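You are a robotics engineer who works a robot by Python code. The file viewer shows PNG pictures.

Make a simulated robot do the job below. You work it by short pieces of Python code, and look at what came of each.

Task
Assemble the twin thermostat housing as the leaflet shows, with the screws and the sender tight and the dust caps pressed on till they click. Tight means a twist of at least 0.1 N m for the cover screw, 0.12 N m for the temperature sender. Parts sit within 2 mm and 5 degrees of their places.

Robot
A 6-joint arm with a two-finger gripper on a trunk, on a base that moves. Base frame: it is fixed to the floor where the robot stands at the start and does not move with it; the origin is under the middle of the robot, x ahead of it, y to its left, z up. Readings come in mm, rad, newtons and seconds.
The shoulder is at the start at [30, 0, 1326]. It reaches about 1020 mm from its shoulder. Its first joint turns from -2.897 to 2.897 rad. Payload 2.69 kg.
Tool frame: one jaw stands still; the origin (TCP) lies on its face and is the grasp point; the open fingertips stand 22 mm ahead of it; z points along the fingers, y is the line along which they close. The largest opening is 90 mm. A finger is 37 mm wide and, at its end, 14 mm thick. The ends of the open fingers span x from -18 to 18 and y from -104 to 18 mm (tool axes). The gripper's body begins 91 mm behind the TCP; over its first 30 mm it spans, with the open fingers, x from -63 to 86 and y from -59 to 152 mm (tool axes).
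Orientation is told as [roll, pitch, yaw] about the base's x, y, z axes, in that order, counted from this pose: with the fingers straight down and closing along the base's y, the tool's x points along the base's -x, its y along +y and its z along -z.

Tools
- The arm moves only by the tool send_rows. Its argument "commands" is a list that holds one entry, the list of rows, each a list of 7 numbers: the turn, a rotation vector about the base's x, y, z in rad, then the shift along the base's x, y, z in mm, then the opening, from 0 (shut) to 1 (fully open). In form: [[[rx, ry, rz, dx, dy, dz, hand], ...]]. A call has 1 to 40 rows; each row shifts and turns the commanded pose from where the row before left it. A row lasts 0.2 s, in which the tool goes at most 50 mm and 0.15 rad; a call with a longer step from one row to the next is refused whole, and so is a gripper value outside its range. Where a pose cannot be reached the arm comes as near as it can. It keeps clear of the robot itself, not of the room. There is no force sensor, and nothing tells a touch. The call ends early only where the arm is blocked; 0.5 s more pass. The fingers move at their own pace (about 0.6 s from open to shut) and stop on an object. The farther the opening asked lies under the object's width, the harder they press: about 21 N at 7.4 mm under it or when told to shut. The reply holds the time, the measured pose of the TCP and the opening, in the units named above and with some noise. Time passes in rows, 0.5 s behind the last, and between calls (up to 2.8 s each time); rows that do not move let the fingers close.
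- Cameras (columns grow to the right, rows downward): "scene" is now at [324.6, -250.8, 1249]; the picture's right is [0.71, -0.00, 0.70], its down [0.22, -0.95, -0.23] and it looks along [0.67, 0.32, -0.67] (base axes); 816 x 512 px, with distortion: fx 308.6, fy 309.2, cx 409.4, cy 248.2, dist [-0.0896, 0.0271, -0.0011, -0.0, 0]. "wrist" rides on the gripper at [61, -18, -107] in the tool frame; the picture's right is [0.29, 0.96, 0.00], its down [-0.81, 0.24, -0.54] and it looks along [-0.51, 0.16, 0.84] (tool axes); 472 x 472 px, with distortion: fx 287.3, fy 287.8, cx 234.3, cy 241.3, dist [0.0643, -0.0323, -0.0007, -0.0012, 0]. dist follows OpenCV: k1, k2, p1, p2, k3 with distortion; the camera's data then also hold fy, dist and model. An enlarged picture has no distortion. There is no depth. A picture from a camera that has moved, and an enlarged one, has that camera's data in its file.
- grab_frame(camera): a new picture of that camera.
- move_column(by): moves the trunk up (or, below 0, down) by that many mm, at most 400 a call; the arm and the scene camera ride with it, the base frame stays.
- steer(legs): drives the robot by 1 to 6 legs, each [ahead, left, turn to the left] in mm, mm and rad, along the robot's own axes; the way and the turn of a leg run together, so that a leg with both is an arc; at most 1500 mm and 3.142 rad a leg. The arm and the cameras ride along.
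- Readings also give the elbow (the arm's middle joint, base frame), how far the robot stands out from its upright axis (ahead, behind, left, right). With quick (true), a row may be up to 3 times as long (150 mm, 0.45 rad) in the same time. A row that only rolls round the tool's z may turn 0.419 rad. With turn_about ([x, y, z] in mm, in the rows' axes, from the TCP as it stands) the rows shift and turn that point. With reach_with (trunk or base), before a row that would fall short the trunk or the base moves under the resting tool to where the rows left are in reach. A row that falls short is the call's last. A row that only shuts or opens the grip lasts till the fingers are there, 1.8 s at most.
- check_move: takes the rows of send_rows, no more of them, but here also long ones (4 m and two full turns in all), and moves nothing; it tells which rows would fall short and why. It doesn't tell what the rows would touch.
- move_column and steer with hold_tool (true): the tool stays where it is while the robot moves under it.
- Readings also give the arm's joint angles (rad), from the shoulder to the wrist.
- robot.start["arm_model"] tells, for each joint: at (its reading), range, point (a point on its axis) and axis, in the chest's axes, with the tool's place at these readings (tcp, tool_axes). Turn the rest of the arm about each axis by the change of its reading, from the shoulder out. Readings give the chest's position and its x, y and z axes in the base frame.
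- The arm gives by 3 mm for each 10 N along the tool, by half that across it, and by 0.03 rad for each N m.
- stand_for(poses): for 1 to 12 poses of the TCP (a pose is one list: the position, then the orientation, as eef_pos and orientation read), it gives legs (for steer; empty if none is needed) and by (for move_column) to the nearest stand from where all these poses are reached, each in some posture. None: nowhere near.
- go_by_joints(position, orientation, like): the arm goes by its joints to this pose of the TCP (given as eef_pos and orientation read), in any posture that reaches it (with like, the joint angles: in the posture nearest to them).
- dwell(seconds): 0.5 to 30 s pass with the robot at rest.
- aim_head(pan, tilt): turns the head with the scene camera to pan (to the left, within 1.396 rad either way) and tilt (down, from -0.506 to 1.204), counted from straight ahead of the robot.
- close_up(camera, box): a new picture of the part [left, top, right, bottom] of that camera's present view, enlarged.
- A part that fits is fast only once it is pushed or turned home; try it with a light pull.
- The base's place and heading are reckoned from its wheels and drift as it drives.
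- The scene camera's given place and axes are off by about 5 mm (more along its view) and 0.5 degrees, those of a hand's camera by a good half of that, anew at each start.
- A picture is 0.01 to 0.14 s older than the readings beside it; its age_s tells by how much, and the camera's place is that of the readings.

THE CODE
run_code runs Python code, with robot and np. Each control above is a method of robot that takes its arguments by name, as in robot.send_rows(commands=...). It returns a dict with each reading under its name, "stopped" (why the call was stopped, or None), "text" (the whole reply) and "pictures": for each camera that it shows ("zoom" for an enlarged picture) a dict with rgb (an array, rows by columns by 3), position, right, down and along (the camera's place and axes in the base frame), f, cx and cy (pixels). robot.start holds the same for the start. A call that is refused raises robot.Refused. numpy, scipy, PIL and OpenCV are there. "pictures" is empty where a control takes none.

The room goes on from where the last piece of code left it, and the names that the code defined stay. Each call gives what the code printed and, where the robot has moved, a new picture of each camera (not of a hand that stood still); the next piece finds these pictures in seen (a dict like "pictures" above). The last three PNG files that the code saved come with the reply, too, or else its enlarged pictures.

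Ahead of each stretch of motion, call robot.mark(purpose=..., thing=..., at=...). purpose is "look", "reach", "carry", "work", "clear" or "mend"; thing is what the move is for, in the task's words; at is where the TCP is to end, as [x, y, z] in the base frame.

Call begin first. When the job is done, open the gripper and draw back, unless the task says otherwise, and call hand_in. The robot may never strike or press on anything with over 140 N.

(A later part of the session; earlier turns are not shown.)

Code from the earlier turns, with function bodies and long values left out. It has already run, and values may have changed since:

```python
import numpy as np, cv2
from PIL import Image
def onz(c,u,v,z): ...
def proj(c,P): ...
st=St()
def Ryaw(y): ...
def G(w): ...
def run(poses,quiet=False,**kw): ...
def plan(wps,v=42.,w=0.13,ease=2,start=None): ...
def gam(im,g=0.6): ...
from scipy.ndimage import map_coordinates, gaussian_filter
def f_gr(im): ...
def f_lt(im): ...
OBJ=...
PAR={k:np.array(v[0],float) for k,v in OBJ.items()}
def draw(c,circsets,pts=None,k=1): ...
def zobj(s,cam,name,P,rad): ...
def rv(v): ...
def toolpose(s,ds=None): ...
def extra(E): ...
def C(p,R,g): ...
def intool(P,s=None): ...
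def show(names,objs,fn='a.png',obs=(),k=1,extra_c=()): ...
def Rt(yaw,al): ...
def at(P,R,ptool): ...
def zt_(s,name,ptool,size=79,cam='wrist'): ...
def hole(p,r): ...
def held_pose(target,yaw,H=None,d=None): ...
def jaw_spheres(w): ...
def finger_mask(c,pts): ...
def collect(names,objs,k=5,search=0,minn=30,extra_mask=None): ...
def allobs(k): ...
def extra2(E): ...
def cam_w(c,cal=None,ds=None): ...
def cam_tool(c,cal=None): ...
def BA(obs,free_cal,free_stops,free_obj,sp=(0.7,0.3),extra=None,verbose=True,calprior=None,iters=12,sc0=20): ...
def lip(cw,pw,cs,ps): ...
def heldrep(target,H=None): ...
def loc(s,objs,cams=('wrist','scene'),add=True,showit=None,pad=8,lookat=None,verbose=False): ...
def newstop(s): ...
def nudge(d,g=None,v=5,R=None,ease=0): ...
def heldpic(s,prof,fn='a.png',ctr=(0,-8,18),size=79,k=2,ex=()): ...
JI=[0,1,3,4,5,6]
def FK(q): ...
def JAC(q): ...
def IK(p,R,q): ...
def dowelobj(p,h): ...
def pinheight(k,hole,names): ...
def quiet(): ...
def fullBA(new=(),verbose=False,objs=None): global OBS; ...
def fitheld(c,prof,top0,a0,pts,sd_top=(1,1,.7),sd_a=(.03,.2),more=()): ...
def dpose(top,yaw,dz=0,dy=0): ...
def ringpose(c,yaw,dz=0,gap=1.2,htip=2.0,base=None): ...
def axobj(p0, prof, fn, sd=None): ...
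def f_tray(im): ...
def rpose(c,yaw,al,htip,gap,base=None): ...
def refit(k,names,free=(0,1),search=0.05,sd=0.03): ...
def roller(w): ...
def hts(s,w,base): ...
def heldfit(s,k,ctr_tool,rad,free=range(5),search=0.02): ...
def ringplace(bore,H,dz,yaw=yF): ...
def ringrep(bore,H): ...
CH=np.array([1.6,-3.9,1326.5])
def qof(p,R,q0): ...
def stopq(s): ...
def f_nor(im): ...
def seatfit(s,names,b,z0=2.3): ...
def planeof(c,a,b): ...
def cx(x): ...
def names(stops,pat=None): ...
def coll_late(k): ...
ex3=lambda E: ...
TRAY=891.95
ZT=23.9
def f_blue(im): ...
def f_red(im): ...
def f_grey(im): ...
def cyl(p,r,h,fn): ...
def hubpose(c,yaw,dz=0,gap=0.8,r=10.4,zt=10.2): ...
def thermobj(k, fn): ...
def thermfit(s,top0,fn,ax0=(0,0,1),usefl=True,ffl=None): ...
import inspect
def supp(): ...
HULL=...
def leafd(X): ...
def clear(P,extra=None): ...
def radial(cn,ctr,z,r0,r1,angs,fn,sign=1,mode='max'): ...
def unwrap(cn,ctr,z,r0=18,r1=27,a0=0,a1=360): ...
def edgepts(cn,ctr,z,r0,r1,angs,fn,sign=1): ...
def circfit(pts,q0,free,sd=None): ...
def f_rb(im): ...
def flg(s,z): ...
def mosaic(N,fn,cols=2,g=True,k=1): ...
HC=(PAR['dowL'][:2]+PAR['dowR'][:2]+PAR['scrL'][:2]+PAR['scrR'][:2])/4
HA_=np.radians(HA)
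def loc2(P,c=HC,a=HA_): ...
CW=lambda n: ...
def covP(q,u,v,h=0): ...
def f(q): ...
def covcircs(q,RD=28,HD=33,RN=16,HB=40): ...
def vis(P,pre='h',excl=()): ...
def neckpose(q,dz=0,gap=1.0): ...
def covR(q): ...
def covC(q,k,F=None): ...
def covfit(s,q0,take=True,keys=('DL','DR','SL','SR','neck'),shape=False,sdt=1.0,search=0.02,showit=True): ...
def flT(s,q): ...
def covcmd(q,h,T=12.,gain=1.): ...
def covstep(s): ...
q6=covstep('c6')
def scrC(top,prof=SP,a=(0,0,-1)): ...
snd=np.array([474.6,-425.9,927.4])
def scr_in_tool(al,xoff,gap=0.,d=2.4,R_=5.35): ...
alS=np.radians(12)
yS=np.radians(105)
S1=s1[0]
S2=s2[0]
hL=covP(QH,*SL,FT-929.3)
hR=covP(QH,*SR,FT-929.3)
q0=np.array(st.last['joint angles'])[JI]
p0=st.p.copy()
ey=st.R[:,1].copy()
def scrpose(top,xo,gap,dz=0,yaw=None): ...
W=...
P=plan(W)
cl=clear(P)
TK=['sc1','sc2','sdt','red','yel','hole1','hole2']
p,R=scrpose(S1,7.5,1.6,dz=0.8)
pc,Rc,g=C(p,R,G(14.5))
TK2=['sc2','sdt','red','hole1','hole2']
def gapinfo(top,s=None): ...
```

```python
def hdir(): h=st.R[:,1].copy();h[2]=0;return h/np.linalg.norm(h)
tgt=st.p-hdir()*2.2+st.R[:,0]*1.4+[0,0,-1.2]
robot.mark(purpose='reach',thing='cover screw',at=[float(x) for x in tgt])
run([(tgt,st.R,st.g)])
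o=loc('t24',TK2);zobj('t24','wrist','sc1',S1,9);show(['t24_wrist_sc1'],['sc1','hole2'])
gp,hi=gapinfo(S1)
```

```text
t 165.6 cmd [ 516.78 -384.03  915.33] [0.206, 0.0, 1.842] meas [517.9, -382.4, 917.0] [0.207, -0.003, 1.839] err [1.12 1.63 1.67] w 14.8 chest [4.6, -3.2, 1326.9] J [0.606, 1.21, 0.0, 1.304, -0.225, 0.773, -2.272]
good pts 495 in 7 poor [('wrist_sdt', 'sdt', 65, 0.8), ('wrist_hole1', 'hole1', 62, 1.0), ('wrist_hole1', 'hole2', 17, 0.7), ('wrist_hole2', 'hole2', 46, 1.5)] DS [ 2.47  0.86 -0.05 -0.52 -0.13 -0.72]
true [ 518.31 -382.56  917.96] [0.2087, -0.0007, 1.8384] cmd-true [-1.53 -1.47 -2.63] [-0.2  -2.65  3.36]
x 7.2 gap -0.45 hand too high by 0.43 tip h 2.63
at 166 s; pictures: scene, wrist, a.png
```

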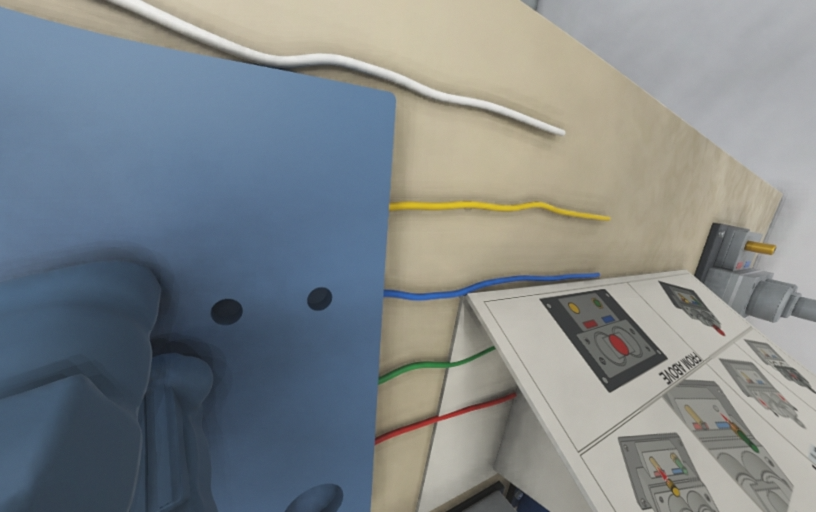

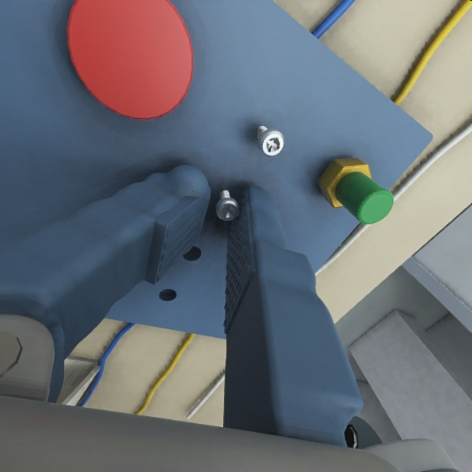

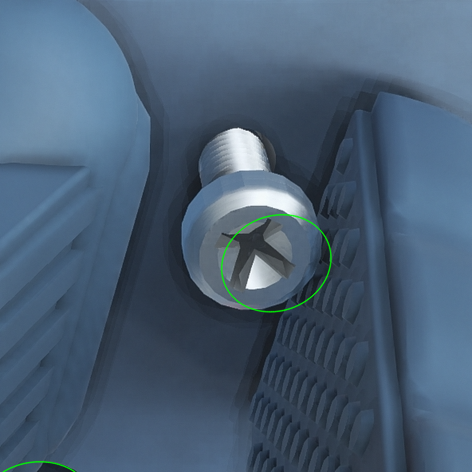

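```python
tgt=st.p+hdir()*0.3+[0,0,-0.5]
robot.mark(purpose='reach',thing='cover screw',at=[float(x) for x in tgt])
run([(tgt,st.R,G(2))])
o=loc('t25',TK2);zobj('t25','wrist','sc1',S1,9);show(['t25_wrist_sc1'],['sc1','hole2'],k=2)
gp,hi=gapinfo(S1)
```

```text
t 166.4 cmd [ 516.49 -384.11  914.83] [0.206, 0.0, 1.842] meas [517.7, -382.5, 917.2] [0.207, -0.003, 1.839] err [1.21 1.61 2.37] w 9.1 chest [4.5, -3.2, 1326.9] J [0.606, 1.21, 0.0, 1.302, -0.225, 0.777, -2.274]
good pts 432 in 6 poor [('wrist_sdt', 'sdt', 67, 0.8), ('wrist_hole1', 'hole1', 31, 1.5)] DS [ 2.51  0.88 -0.03 -0.55 -0.11 -0.73]
true [ 518.14 -382.73  918.2 ] [0.2095, -0.0021, 1.8384] cmd-true [-1.65 -1.38 -3.37] [-1.29 -3.84  3.39]
x 7.1 gap -0.24 hand too high by 0.65 tip h 2.87
at 166 s; pictures: scene, wrist, a.png
```

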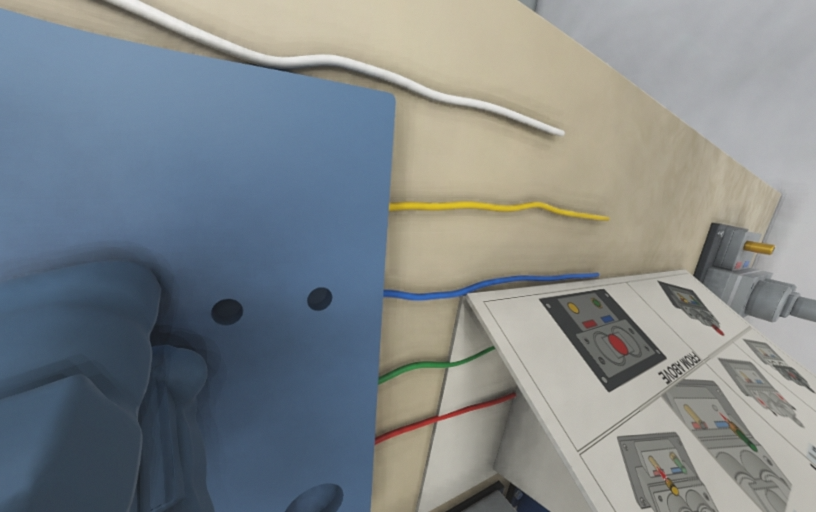

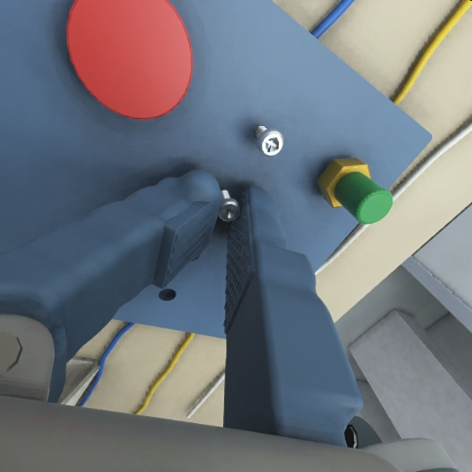

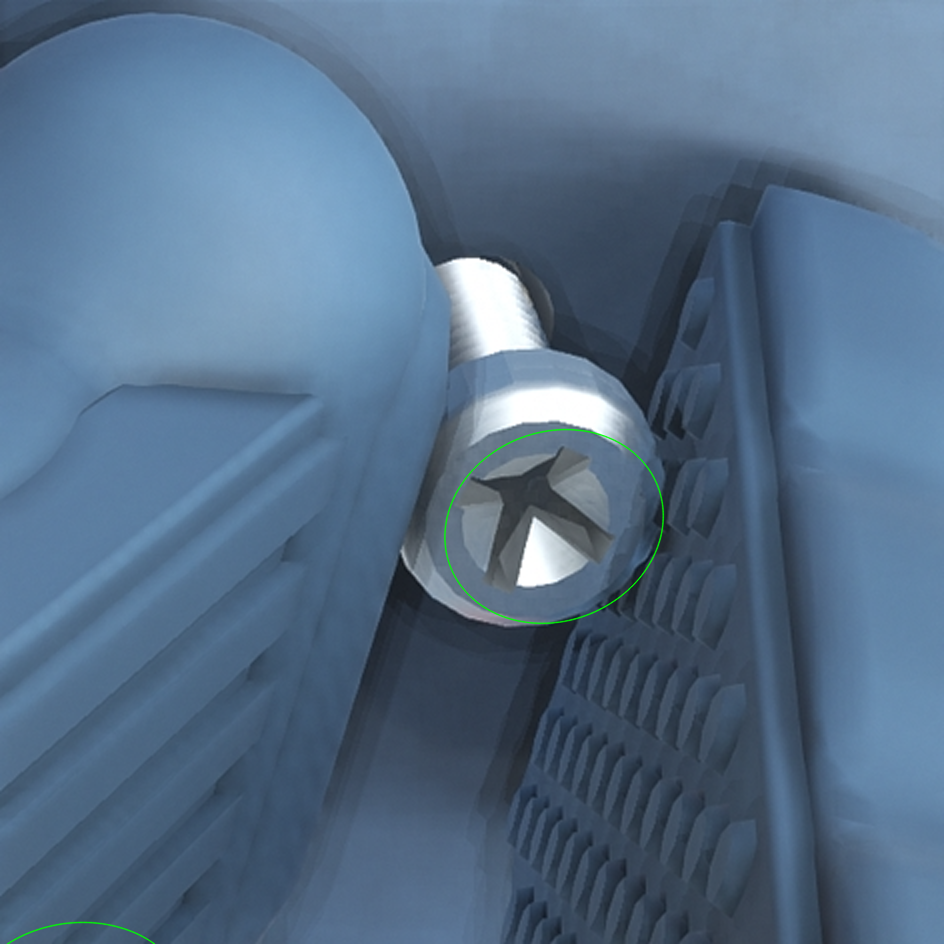

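```python
tgt=st.p+hdir()*-0.3+[0,0,30]
robot.mark(purpose='carry',thing='cover screw',at=[float(x) for x in tgt])
run(plan([(tgt,st.R,st.g)],v=12,ease=1))
o=loc('t26',TK2)
t0,a0,_,_=scr_in_tool(alS,7.1,0.5);t0=t0+a0*0.5
cw_=zt_('t26','held',t0+a0*10);cs_=zt_('t26','held',t0+a0*20,size=136,cam='scene')
SP=[(0,4.33),(1.3,5.35),(4.1,5.35),(4.1,2.95),(22.3,2.95)]
mosaic([draw(cam_tool(cw_),scrC(t0,SP,a0),k=2),draw(cam_tool(cs_),scrC(t0,SP,a0))],'a.png');print(t0,a0)
```

```text
t 167.5 cmd [ 516.78 -384.03  944.83] [0.206, 0.0, 1.842] meas [517.1, -383.1, 946.2] [0.207, -0.003, 1.839] err [0.32 0.93 1.37] w 9.1 chest [4.4, -3.1, 1327.0] J [0.607, 1.15, 0.0, 1.337, -0.22, 0.799, -2.283]
good pts 192 in 3 poor [('wrist_sc2', 'sc2', 90, 0.8), ('wrist_sdt', 'sdt', 66, 1.3), ('scene_hole1', 'hole1', 90, 0.8)] DS [ 2.31  0.54  1.26 -0.39 -0.07 -0.26]
true [ 517.59 -383.21  947.57] [0.2087, -0.0048, 1.8381] cmd-true [-0.82 -0.82 -2.75] [-4.1  -3.77  3.67]
[ 7.1  -5.36  7.8 ] [ 0.   -0.21  0.98]
at 168 s; pictures: scene, wrist, a.png
```

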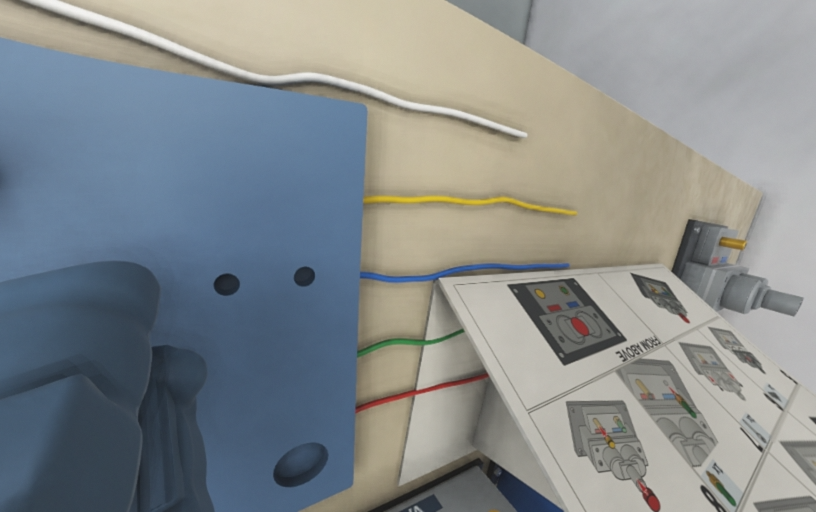

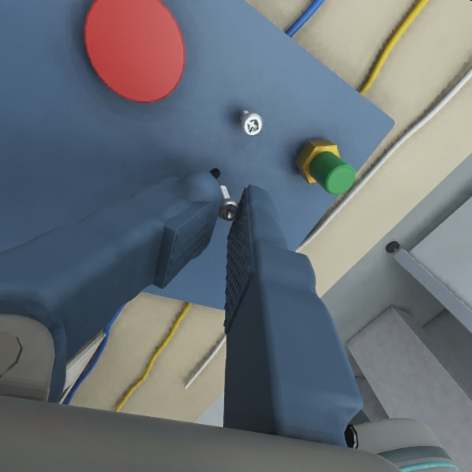

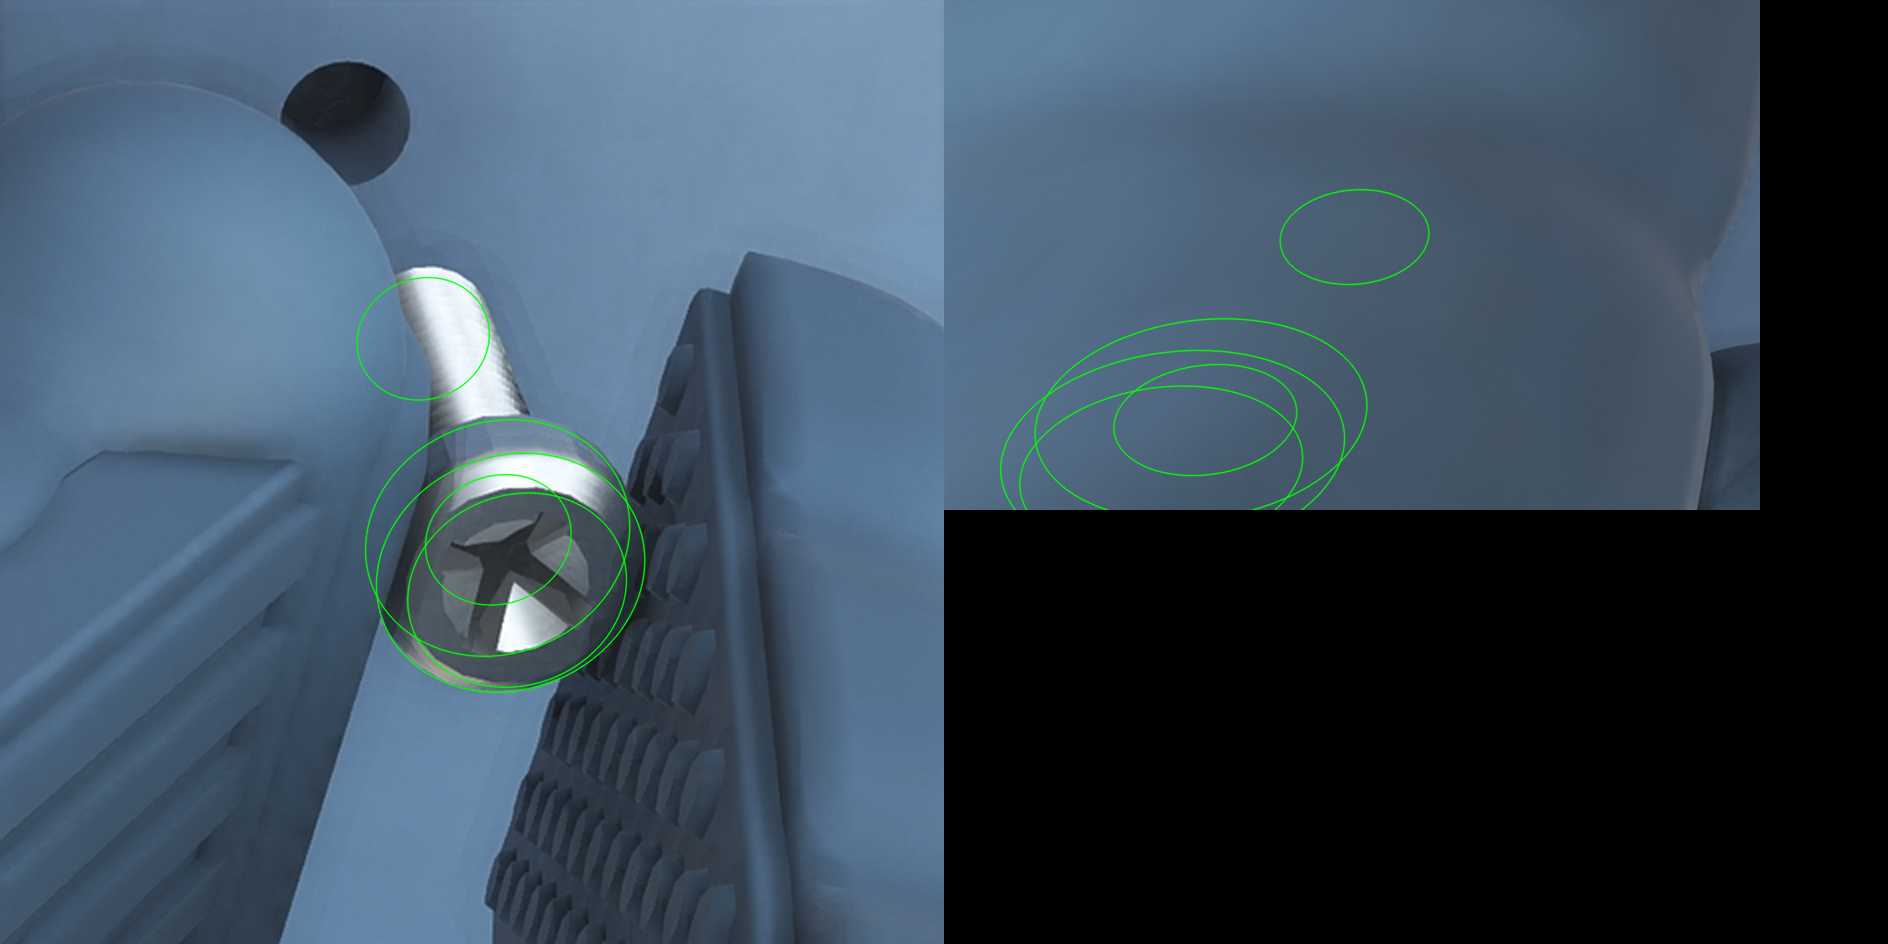

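```python
q6l=q6.copy();q6l[4:]=0;q6l[2]=941.35
for k in('DL','DR','SL','SR','neck'):
    c=covC(q6l,k)[0];OBJ['c'+k]=hole(c[:3],c[3]);PAR['c'+k]=np.array(OBJ['c'+k][0])
hL=PAR['cSL'][:3].copy();hR=PAR['cSR'][:3].copy();print(hL,hR)
c=CW('t26_wrist_held');P3=onz(c,173,61.5,TRAY);print(P3);OBJ['hole3']=hole([*S1[:2],TRAY],3.3);PAR['hole3']=np.array(OBJ['hole3'][0])
HS1=dict(top=np.array([7.2,-5.45,7.7]),ax=a0.copy(),L=24.1)
LK3=['cDL','cSL','cDR','cSR','send','nip','bLF','bLB','bRB','bRF']
st.dp=np.array([0.3,0.,-2.]);st.dR=rv(np.array([-2,0,4.])/1000);g=st.g
p,R=at(hL+[0,0,7],Rt(yS,alS),HS1['top']+HS1['ax']*HS1['L'])
W=[([492,-330,992],st.R,g),([476,-200,1015],st.R,g),([474,250,1022],R,g),([492,420,1016],R,g),([545,460,1000],R,g),C(p,R,g)]
P=plan(W);cl=clear(P);print(len(P),cl,p)
if min(cl)>15:
    robot.mark(purpose='carry',thing='cover screw',at=[float(x) for x in P[-1][0]])
    run(P)
    o=loc('h34',LK3)
    heldrep(hL,HS1)
    cw_=zt_('h34','held',HS1['top']+a0*16)
    pt,Rr=toolpose('h34');Image.fromarray(draw(cam_w(cw_),scrC(pt+Rr@HS1['top'],SP[:3]+[(23.3,2.95)],Rr@HS1['ax'])+[[tuple(PAR['cSL'])]],k=2)).save('a.png')
```

```text
[566.32 455.17 941.35] [586.48 309.03 941.35]
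[ 522.66 -388.86  891.95]
25 [101, 94, 78, 56, 54, 49, 50, 51, 52, 53, 53, 54, 54, 54, 55, 55, 59, 82, 92, 114, 140, 164, 176, 176, 176] [560.85 461.16 981.11]
t 173.6 cmd [561.15 461.16 979.11] [0.21, 0.002, 1.837] meas [561.4, 463.4, 980.1] [0.21, -0.004, 1.831] err [0.25 2.24 0.99] w 9.1 chest [4.6, 2.9, 1325.0] J [-0.688, 1.344, 0.0, 0.775, 0.096, 1.211, -1.189]
good pts 477 in 9 poor [('scene_bLF', 'bLF', 90, 0.8)] DS [ 0.77 -0.78  0.63 -0.21  0.25  0.03]
true [560.   462.52 981.29] [0.2123, -0.0037, 1.8332] cmd-true [ 1.15 -1.36 -2.17] [-4.78 -3.71  3.36]
part end - target [-0.97  1.46  7.14] axis [-0.004, 0.003, -1.0]
at 174 s; pictures: scene, wrist, a.png
```

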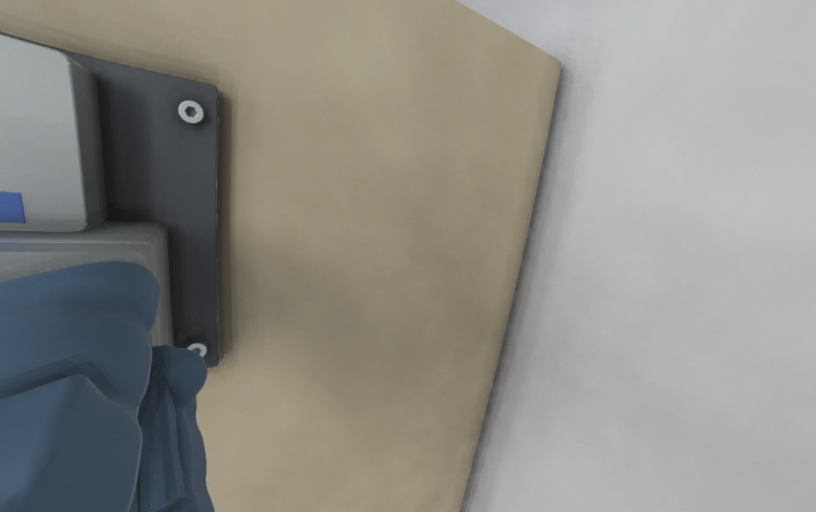

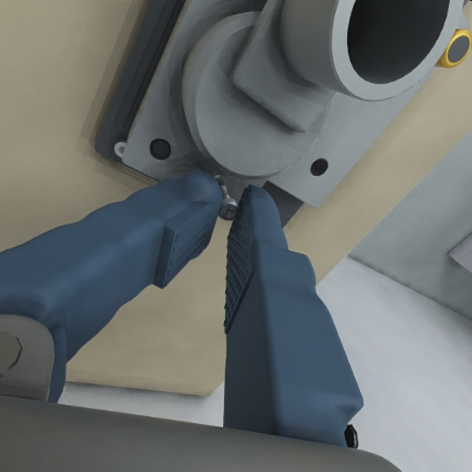

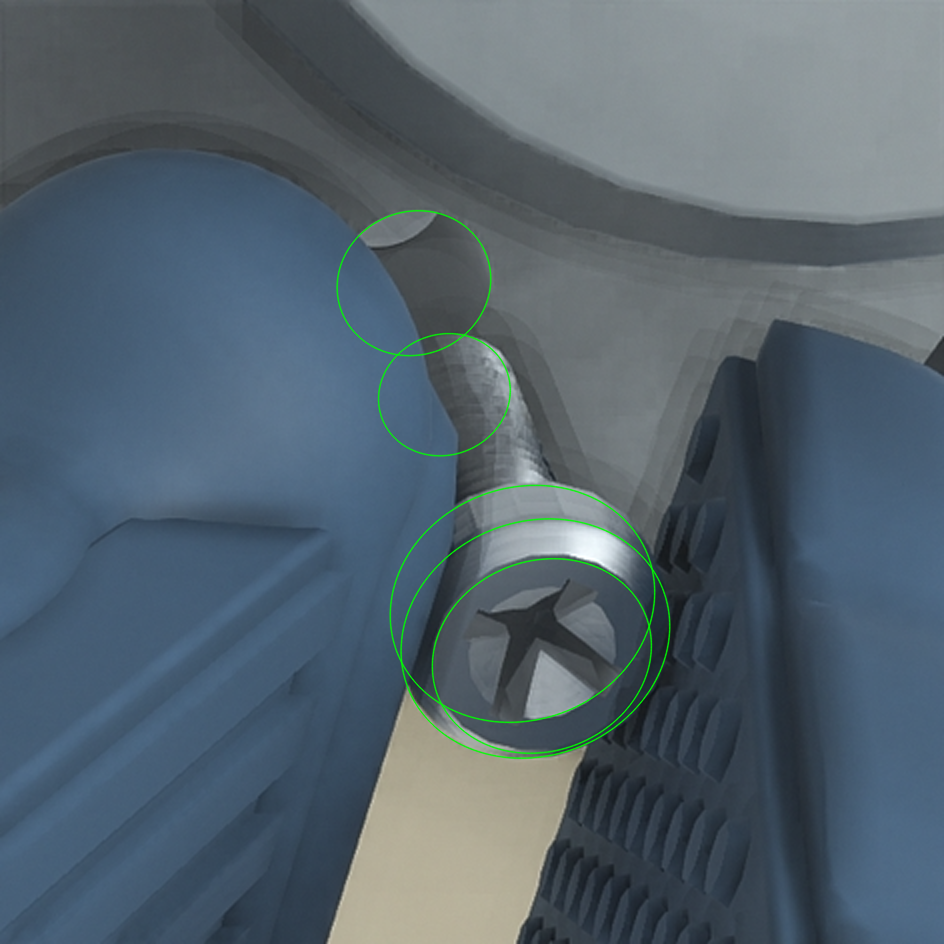

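```python
tgt=st.p+[0.8,-1.3,-5.8]
robot.mark(purpose='carry',thing='cover screw',at=[float(x) for x in tgt])
run(plan([(tgt,st.R,st.g)],v=3,ease=0))
def scrstep(s,hole_,HS,k='cSL'):
    o=loc(s,LK3);d=heldrep(hole_,HS)
    cw_=zt_(s,'held',HS['top']+HS['ax']*14)
    pt,Rr=toolpose(s);Image.fromarray(draw(cam_w(cw_),scrC(pt+Rr@HS['top'],SP[:1]+[(23.3,2.95)],Rr@HS['ax'])+[[tuple(PAR[k])]],k=2)).save('a.png');return d
d=scrstep('h35',hL,HS1)
```

```text
t 174.4 cmd [561.95 459.86 973.31] [0.21, 0.002, 1.837] meas [563.8, 462.5, 974.6] [0.21, -0.004, 1.831] err [1.85 2.64 1.29] w 9.1 chest [4.6, 3.0, 1324.9] J [-0.684, 1.358, 0.0, 0.763, 0.096, 1.21, -1.19]
good pts 317 in 6 poor [('wrist_cSL', 'cSL', 27, 2.5), ('wrist_nip', 'nip', 21, 1.3), ('scene_bLF', 'bLF', 90, 1.1), ('scene_bLB', 'bLB', 34, 0.8)] DS [ 0.37 -0.55  0.07 -0.17  0.28 -0.33]
true [561.76 461.06 975.45] [0.2124, -0.0044, 1.834] cmd-true [ 0.19 -1.21 -2.14] [-5.51 -4.    2.61]
part end - target [0.79 0.03 1.29] axis [-0.004, 0.004, -1.0]
at 174 s; pictures: scene, wrist, a.png
```

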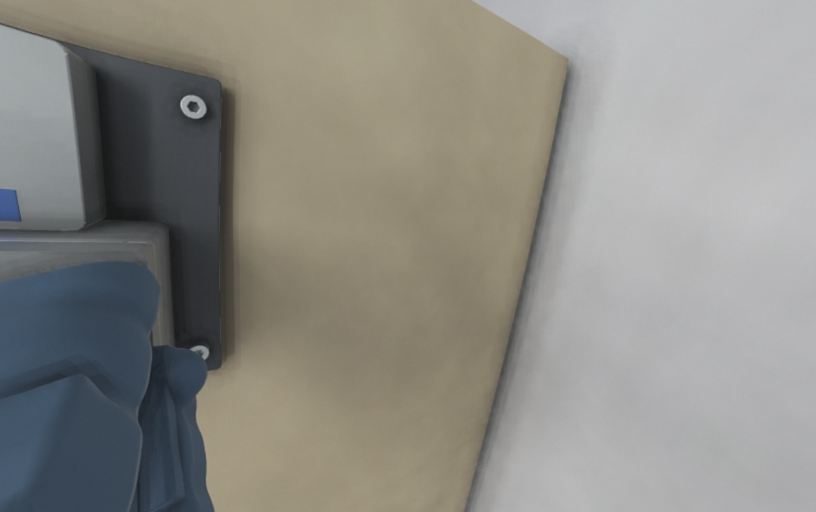

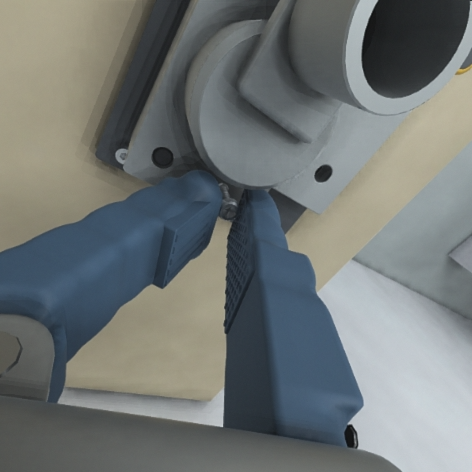

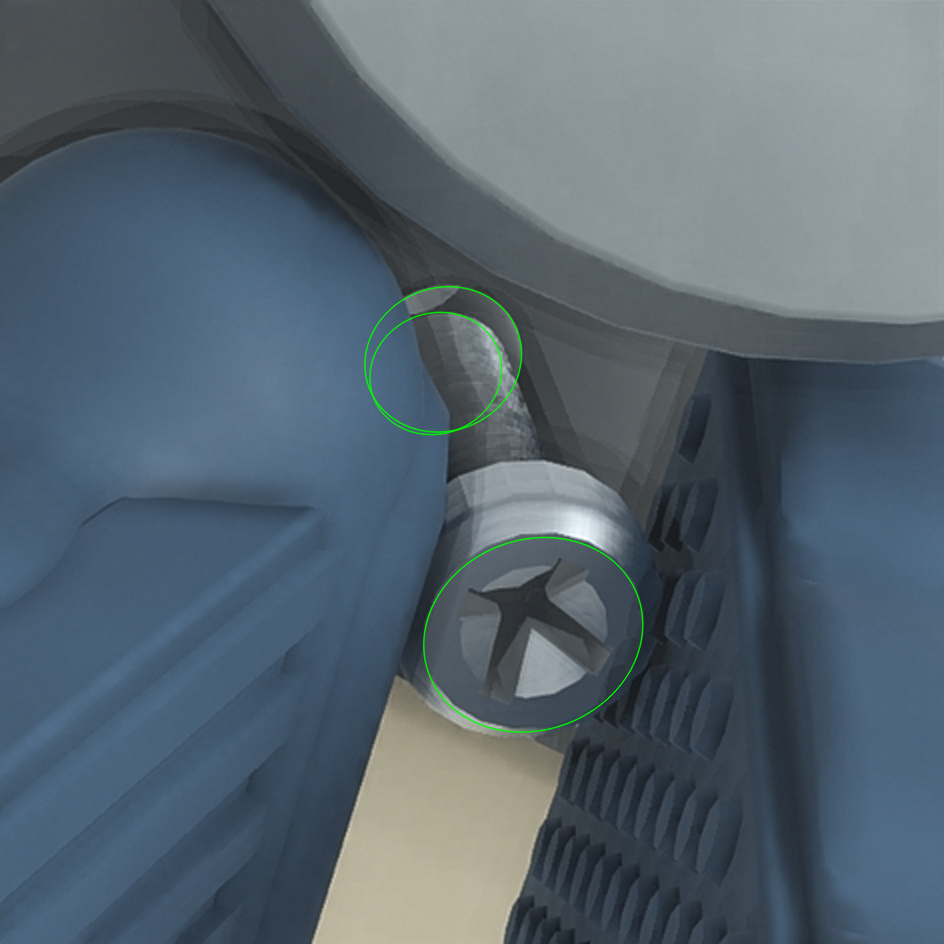

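```python
p0=st.p.copy();tgt=p0+[-0.6,0,-8.3]
robot.mark(purpose='carry',thing='cover screw',at=[float(x) for x in tgt])
run([(p0+[-0.6,0,-0.6],st.R,st.g),(p0+[-0.6,0,-2.8],st.R,st.g),(p0+[-0.6,0,-5.5],st.R,st.g),(tgt,st.R,st.g)])
d=scrstep('h36',hL,HS1)
```

```text
t 175.5 cmd [561.35 459.86 965.01] [0.21, 0.002, 1.837] meas [561.1, 461.3, 966.3] [0.21, -0.004, 1.831] err [-0.25  1.44  1.29] w 9.1 chest [4.6, 3.0, 1324.9] J [-0.686, 1.367, 0.0, 0.766, 0.096, 1.196, -1.19]
good pts 275 in 5 poor [('wrist_cSL', 'cSL', 21, 2.7), ('scene_bLF', 'bLF', 90, 1.1)] DS [ 0.77 -0.68 -0.29 -0.15  0.25  0.29]
true [560.14 460.59 967.48] [0.211, -0.0049, 1.8336] cmd-true [ 1.21 -0.73 -2.46] [-6.32 -2.81  3.03]
part end - target [-0.8  -0.42 -6.68] axis [-0.003, 0.004, -1.0]
at 176 s; pictures: scene, wrist, a.png
```

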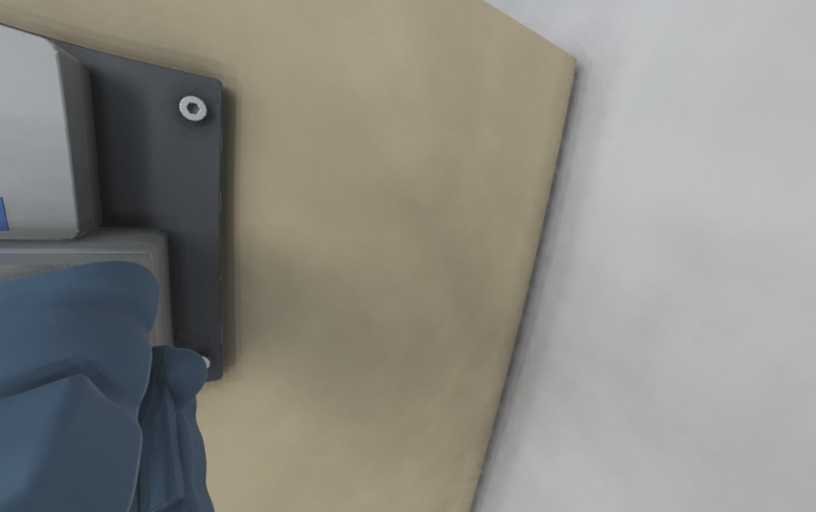

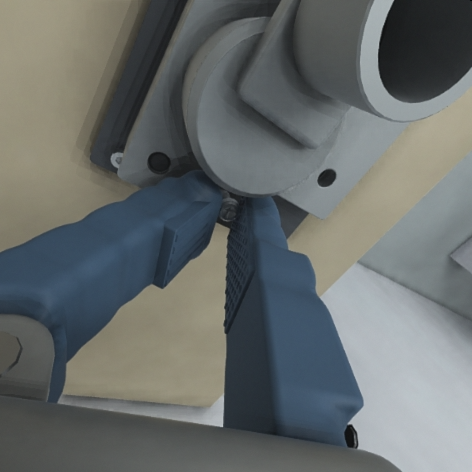

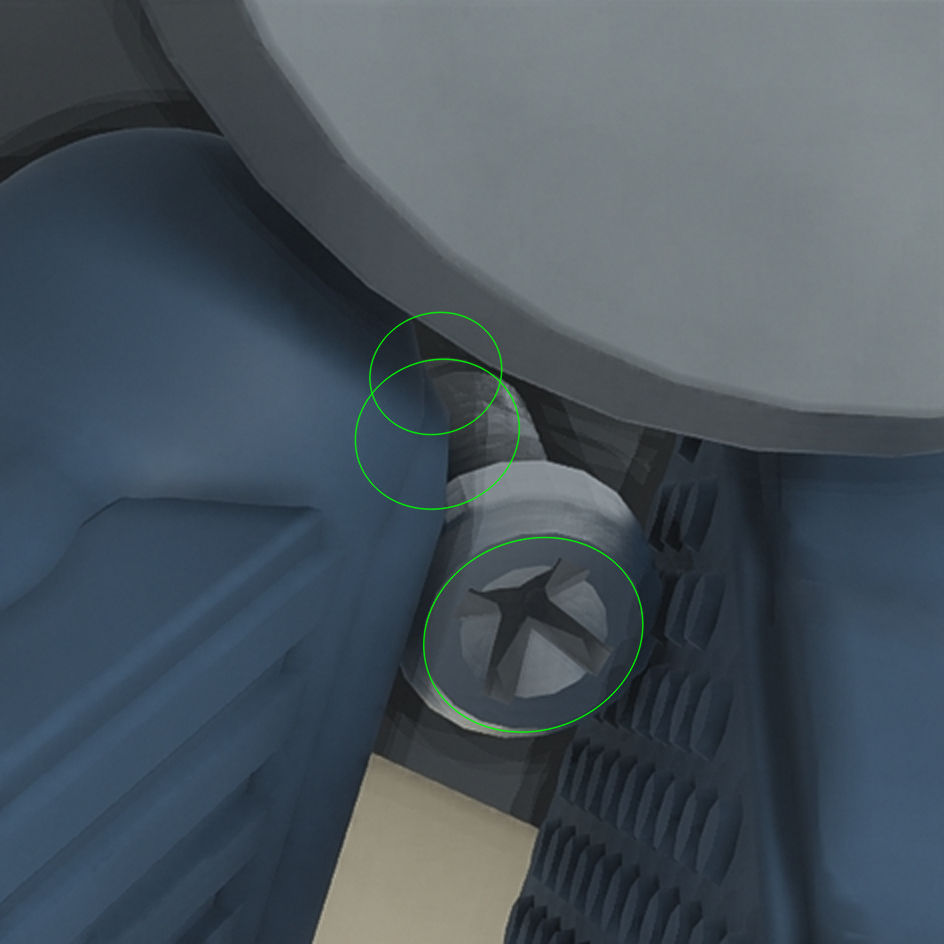

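```python
tgt=st.p+hdir()*0.6
robot.mark(purpose='clear',thing='cover screw',at=[float(x) for x in tgt])
run([(st.p.copy(),st.R,G(16)),(tgt,st.R,G(16))])
o=loc('h37',LK3)
c=zobj('h37','wrist','scr',hL+[0,0,8],8)
Image.fromarray(gam(draw(cam_w(c),[[(*hL[:2],hL[2]+h,4.33)] for h in(4.1,8,12)],k=2))).save('a.png')
```

```text
t 176.4 cmd [560.78 459.7  965.01] [0.21, 0.002, 1.837] meas [560.4, 460.3, 965.8] [0.212, -0.004, 1.831] err [-0.38  0.6   0.79] w 16.1 chest [4.6, 3.0, 1324.9] J [-0.686, 1.367, 0.0, 0.768, 0.096, 1.196, -1.19]
good pts 235 in 5 poor [('wrist_cSL', 'cSL', 23, 2.5), ('scene_bLF', 'bLF', 90, 1.1)] DS [ 0.3   0.52 -0.29  0.02  0.19 -0.01]
true [559.48 460.13 966.66] [0.2131, -0.0037, 1.8339] cmd-true [ 1.3  -0.43 -1.65] [-4.57 -4.54  2.7 ]
at 176 s; pictures: scene, wrist, a.png
```

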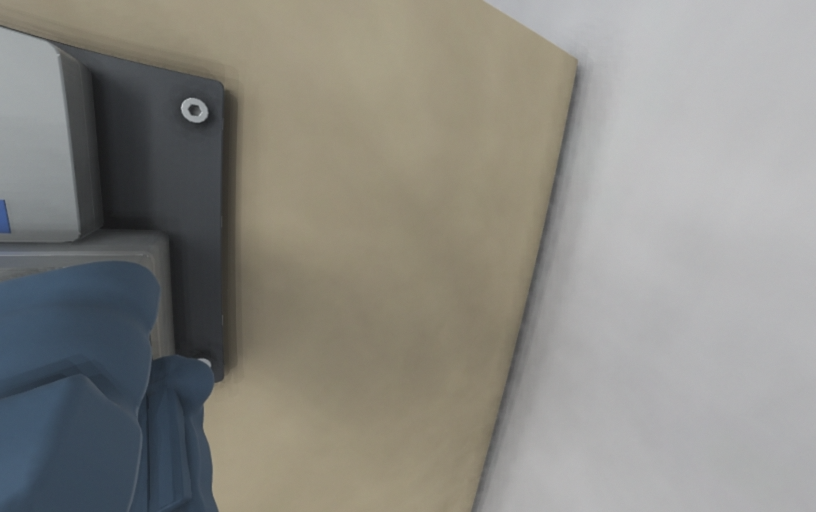

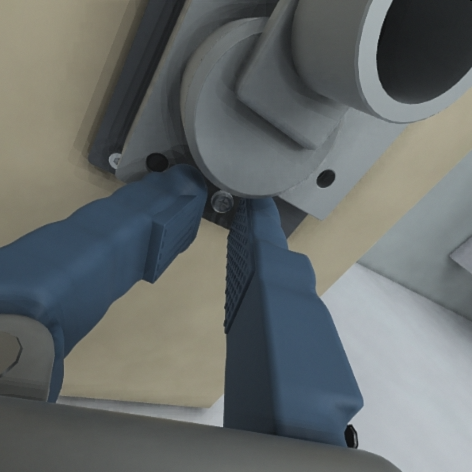

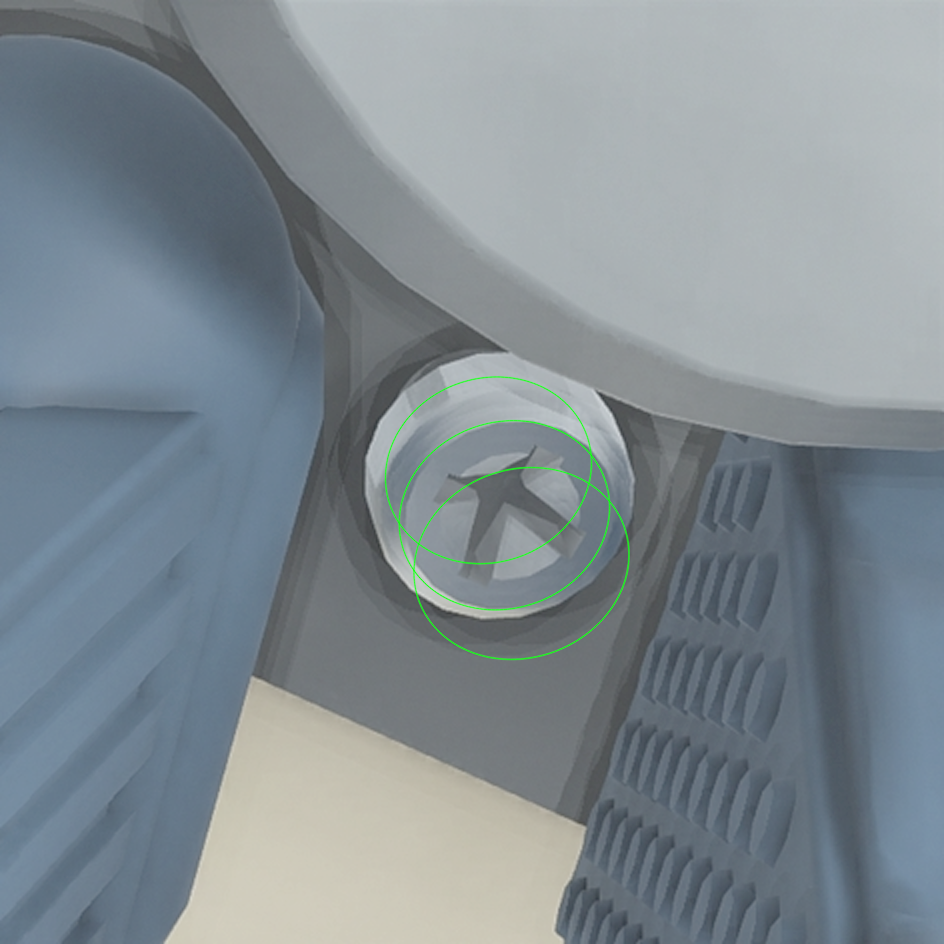

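```python
def jawpts(w):
    th=np.arcsin((-(w+8.2)+48.2)/94)-np.arcsin(40/94)
    poly=np.array([(-1.2,3.5),(-3.2,8.4),(-8.2,10.5),(-13.2,8.4),(-17,3),(-28,-10),(-45,-35),(-66,-70),(-48,-82),(-8,-62),(-4,-12)])
    pp=np.vstack([np.linspace(poly[i],poly[(i+1)%len(poly)],5) for i in range(len(poly))])-[-48.2,-81.6]
    c,s=np.cos(th),np.sin(th);pp=np.c_[c*pp[:,0]+s*pp[:,1],-s*pp[:,0]+c*pp[:,1]]+[-48.2,-81.6]
    return np.vstack([np.c_[np.full(len(pp),x),pp] for x in np.linspace(-19,19,7)])
FIXP=np.array([[x,y,z] for x in np.linspace(-18.7,18.7,9) for z,yb in((24,14),(15,17),(5,18),(-8,22),(-20,26),(-35,34),(-50,40),(-65,45)) for y in np.linspace(0,yb,4)])
def covd(X,flange=False):
    d=X[:,:2]-HC;u=d@[np.cos(HA_),np.sin(HA_)];v=d@[-np.sin(HA_),np.cos(HA_)];h=X[:,2]-941.35
    def ex(a,b): M=np.c_[a,b];return np.where((M>0).any(1),np.linalg.norm(np.maximum(M,0),axis=1),M.max(1))
    D=[ex(np.hypot(np.abs(u)-30.9,v)-28.3,h-33),ex(np.hypot(u,v)-16.2,h-73),ex(ex(np.abs(u)-29,np.abs(v)-17.5),h-40)]
    if flange: D.append(ex(ex(np.abs(u)-85.5,np.abs(v)-34.5),h))
    return np.min(D,0)
def fclear(P):
    return [(round(float(covd(p+FIXP@R.T).min()),1),round(float(covd(p+jawpts(g*90)@R.T,True).min()),1),int(covd(p+HULL[:-12]@R.T).min())) for p,R,g in P]
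print(roller(85),jawpts(85)[10])
alR=np.radians(3)
def rollpose(h0,yaw,xs,press,tip=1.2,al=None):
    """fixed pad beside the screw head: screw at tool x=xs, pad pressed in by press, fingertip 'tip' above the flange"""
    R=Rt(yaw,alR if al is None else al);n=np.array([-np.sin(yaw),np.cos(yaw),0]);ex=np.array([-np.cos(yaw),-np.sin(yaw),0])
    return at(h0+n*(5.35-press+0.2)-ex*xs+[0,0,tip],R,[0,-0.3,ZT])
for yw in(50,55,60,65):
    print('L',yw,fclear([(*rollpose(hL,np.radians(yw),xs,2),1.) for xs in(-16,0,16)]))
for yw in(135,140,145,150):
    P=[(*rollpose(hR,np.radians(yw),xs,2),1.) for xs in(-16,0,12,16)];print('R',yw,fclear(P),clear(P))
print(fclear([(*toolpose('h37'),G(16))]))
```

```text
[  0.   -93.2    0.93] [-19.   -98.88   5.09]
L 50 [(9.1, -1.5, 18), (9.7, 7.8, 19), (15.5, 12.4, 19)]
L 55 [(6.9, 2.9, 19), (8.1, 10.9, 19), (15.1, 14.6, 19)]
L 60 [(4.2, 7.0, 19), (6.5, 11.9, 19), (14.8, 17.3, 19)]
L 65 [(1.4, 10.8, 19), (4.9, 13.8, 19), (14.5, 20.4, 19)]
R 135 [(14.3, 25.5, 22), (2.6, 18.5, 20), (-2.3, 11.7, 19), (-3.0, 7.7, 19)] [16, 28, 37, 41]
R 140 [(14.5, 22.8, 22), (4.0, 15.6, 19), (0.1, 7.7, 19), (0.0, 3.7, 18)] [10, 25, 37, 40]
R 145 [(14.8, 19.6, 21), (5.5, 13.1, 19), (2.4, 3.2, 18), (2.4, -0.8, 18)] [8, 22, 32, 36]
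R 150 [(15.2, 16.5, 21), (7.1, 8.0, 19), (5.1, -1.5, 18), (5.1, -5.4, 18)] [11, 20, 29, 32]
[(3.1, 4.0, 23)]
at 176 s; pictures: none, as the robot has not moved
```

```python
yL=np.radians(60);st.dp=np.array([0.9,-0.7,-2.1]);st.dR=rv(np.array([-4,-3,3.])/1000)
W=[C(*rollpose(hL,np.radians(100),7.5,-3.5,tip=9,al=np.radians(7)),G(30)),C(*rollpose(hL,np.radians(84),5,-4,tip=10),G(80)),C(*rollpose(hL,np.radians(66),-5,-3.5,tip=7),1.),C(*rollpose(hL,yL,-14,-2.2,tip=2.8),1.)]
P=plan(W,v=8,w=0.12,ease=1);fc=fclear([(p-st.dp,R,g) for p,R,g in P]);print(len(P),fc,[round(x[2]*90) for x in P])
if min(min(x) for x in fc)>2.5:
    robot.mark(purpose='reach',thing='cover screw',at=[float(x) for x in P[-1][0]])
    run(P)
    o=loc('h38',LK3)
    def rollinfo(h0,s=None):
        p,R=toolpose(s or st.stop);t=p+R@[0,-0.3,ZT];n=R[:,1].copy();n[2]=0;n/=np.linalg.norm(n);ex=R[:,0]
        d=t-h0;print('xs %.2f press %.2f tip %.2f'%(-(d@ex),5.55-d@n,d[2]));return -(d@ex),5.55-d@n,d[2]
    rollinfo(hL)
    def scrshot(s,h0,hs=(4.1,8),fn='a.png'):
        c=zobj(s,'wrist','scr',h0+[0,0,6],8)
        Image.fromarray(gam(draw(cam_w(c),[[(*h0[:2],h0[2]+h,4.33)] for h in hs],k=2))).save(fn)
    scrshot('h38',hL)
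```

```text
9 [(4.4, 6.4, 25), (5.6, 9.4, 28), (6.4, 13.0, 28), (7.4, 20.7, 28), (8.3, 20.9, 27), (8.6, 17.2, 26), (8.5, 14.3, 24), (8.3, 10.1, 20), (8.6, 7.7, 21)] [21, 37, 55, 74, 82, 86, 89, 90, 90]
t 178.7 cmd [554.33 445.74 965.93] [0.048, 0.002, 1.05] meas [553.8, 447.3, 965.9] [0.048, 0.0, 1.049] err [-0.53  1.56 -0.03] w 89.5 chest [4.5, 3.0, 1324.9] J [-0.691, 1.19, 0.0, 1.15, 0.061, 0.813, -0.398]
good pts 343 in 6 poor [('wrist_bLF', 'bLF', 90, 0.8), ('scene_bLB', 'bLB', 90, 1.5)] DS [-0.74 -0.5  -0.45  0.21 -0.03 -0.23]
true [553.16 446.63 967.11] [0.0482, -0.0016, 1.0471] cmd-true [ 1.17 -0.88 -1.17] [-3.35  1.39  3.06]
xs -13.94 press -2.43 tip 1.87
at 179 s; pictures: scene, wrist, a.png
```

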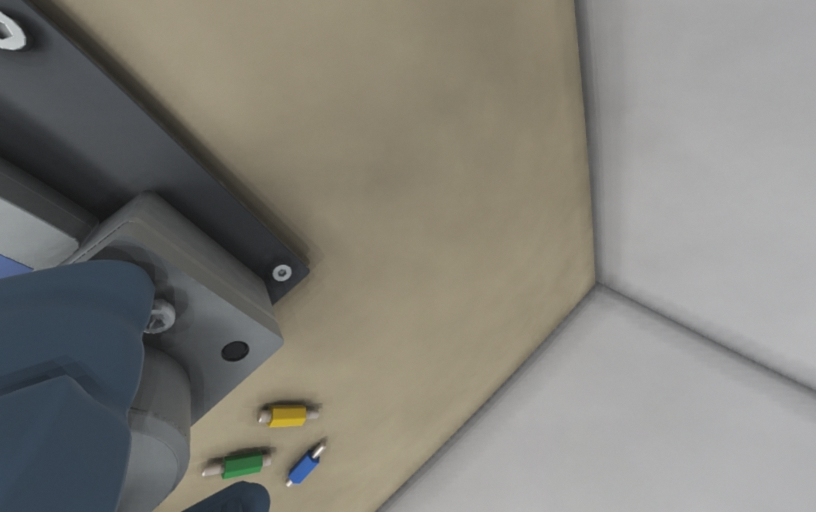

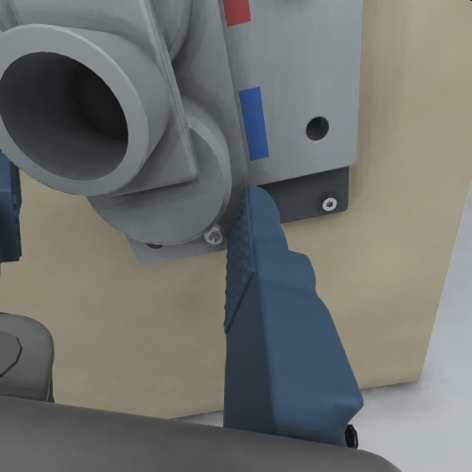

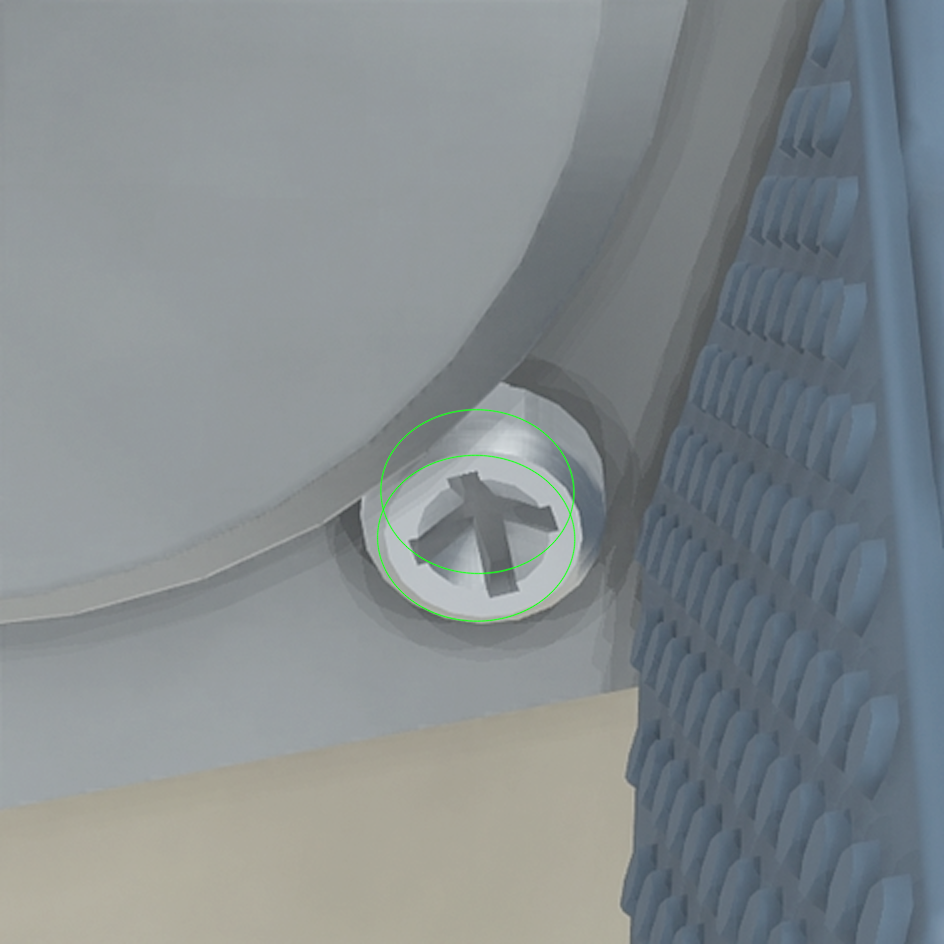

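```python
def rect(cn,P,half=7.,ppm=30):
    c=CW(cn);g=np.arange(-half,half,1/ppm);X=np.stack(np.broadcast_arrays(P[0]+g[None,:],P[1]-g[:,None],P[2]),-1)
    uv=proj(c,X.reshape(-1,3)).reshape(len(g),len(g),2).astype(np.float32);im=cv2.remap(gam(c['rgb']),uv[...,0],uv[...,1],cv2.INTER_CUBIC)
    cv2.circle(im,(len(g)//2,len(g)//2),int(4.33*ppm),(0,255,0),1);return im
def scrmeas(s,h0,h=6,xy=None):
    cn=f'{s}_wrist_scr';c=CW(cn);F=gaussian_filter(f_lt(c['rgb']),0.8);gy,gx=np.gradient(F);t=np.radians(np.arange(0,360,3.));best=[]
    e=np.c_[np.cos(t),np.sin(t),0*t];n=st.R[:,1].copy();n[2]=0
    for hh in np.arange(3,9.6,.1):
        for dn in np.arange(-1.2,1.21,.1):
            P=h0+[0,0,hh]+n*dn
            # slot ends: dark at r 2.7..3.2 in four directions, light just outside r 3.7..4.1
            a=np.mean([map_coordinates(F,proj(c,P+e*r).T[::-1],order=1) for r in(2.85,3.15)],0);b=np.mean([map_coordinates(F,proj(c,P+e*r).T[::-1],order=1) for r in(3.65,4.0)],0)
            d=np.abs(b-a);d=np.convolve(np.r_[d[-3:],d,d[:3]],np.ones(7)/7,'valid').reshape(4,30);sc=np.sort(d,0)[:3].mean(0)-0.5*np.mean(np.abs(b-np.median(b)))-np.roll(d.mean(0),15)*0.5
            best.append((sc.max(),hh,dn,sc.argmax()*3))
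    b=max(best);print(s,'top %.1f side %.1f slot %d (score %.1f)'%(b[1],b[2],b[3],b[0]));return rect(cn,h0+[0,0,b[1]]+n*b[2]),b
im0,b0=scrmeas('h38',hL)
st.dp=np.array([1.0,-0.8,-1.7])
def stroke(h0,yaw,x0,x1,press,tip0,tip1,v=7,al=None):
    n=int(np.ceil(abs(x1-x0)/v))
    return [C(*rollpose(h0,yaw,x0,press,tip0,al),1.)]+[C(*rollpose(h0,yaw,x0+(x1-x0)*i/n,press,tip0+(tip1-tip0)*i/n,al),1.) for i in range(1,n+1)]
P=[C(*rollpose(hL,yL,-14,0,2.5),1.)]+stroke(hL,yL,-14,14,1.5,2.4,1.3)
robot.mark(purpose='work',thing='cover screw',at=[float(x) for x in P[-1][0]])
run(P)
o=loc('h39',LK3);rollinfo(hL);scrshot('h39',hL);im1,b1=scrmeas('h39',hL);mosaic([im0,im1],'b.png')
```

```text
h38 top 7.5 side 0.4 slot 3 (score 135.3)
t 180.4 cmd [571.64 468.04 964.83] [0.052, 0.004, 1.05] meas [569.7, 469.9, 965.1] [0.051, 0.001, 1.049] err [-1.94  1.86  0.27] w 89.5 chest [3.8, 2.7, 1324.8] J [-0.702, 1.264, 0.0, 0.986, 0.059, 0.908, -0.384]
good pts 1025 in 12 poor [('wrist_cSL', 'cSL', 17, 1.8), ('wrist_cDR', 'cSL', 62, 2.4), ('wrist_cSR', 'cSL', 62, 1.8), ('wrist_send', 'send', 90, 0.8), ('wrist_bRB', 'cSL', 62, 1.8), ('scene_cSL', 'bLB', 71, 0.8), ('scene_bLB', 'bLB', 90, 1.5)] DS [-1.4   0.15 -0.02  0.09  0.02 -0.  ]
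true [568.28 469.41 966.42] [0.0517, 0.0007, 1.0485] cmd-true [ 3.36 -1.37 -1.59] [-2.39  1.64  1.79]
xs 13.30 press -0.79 tip 1.18
h39 top 5.7 side 1.2 slot 51 (score 42.1)
at 180 s; pictures: scene, wrist, a.png, b.png
```

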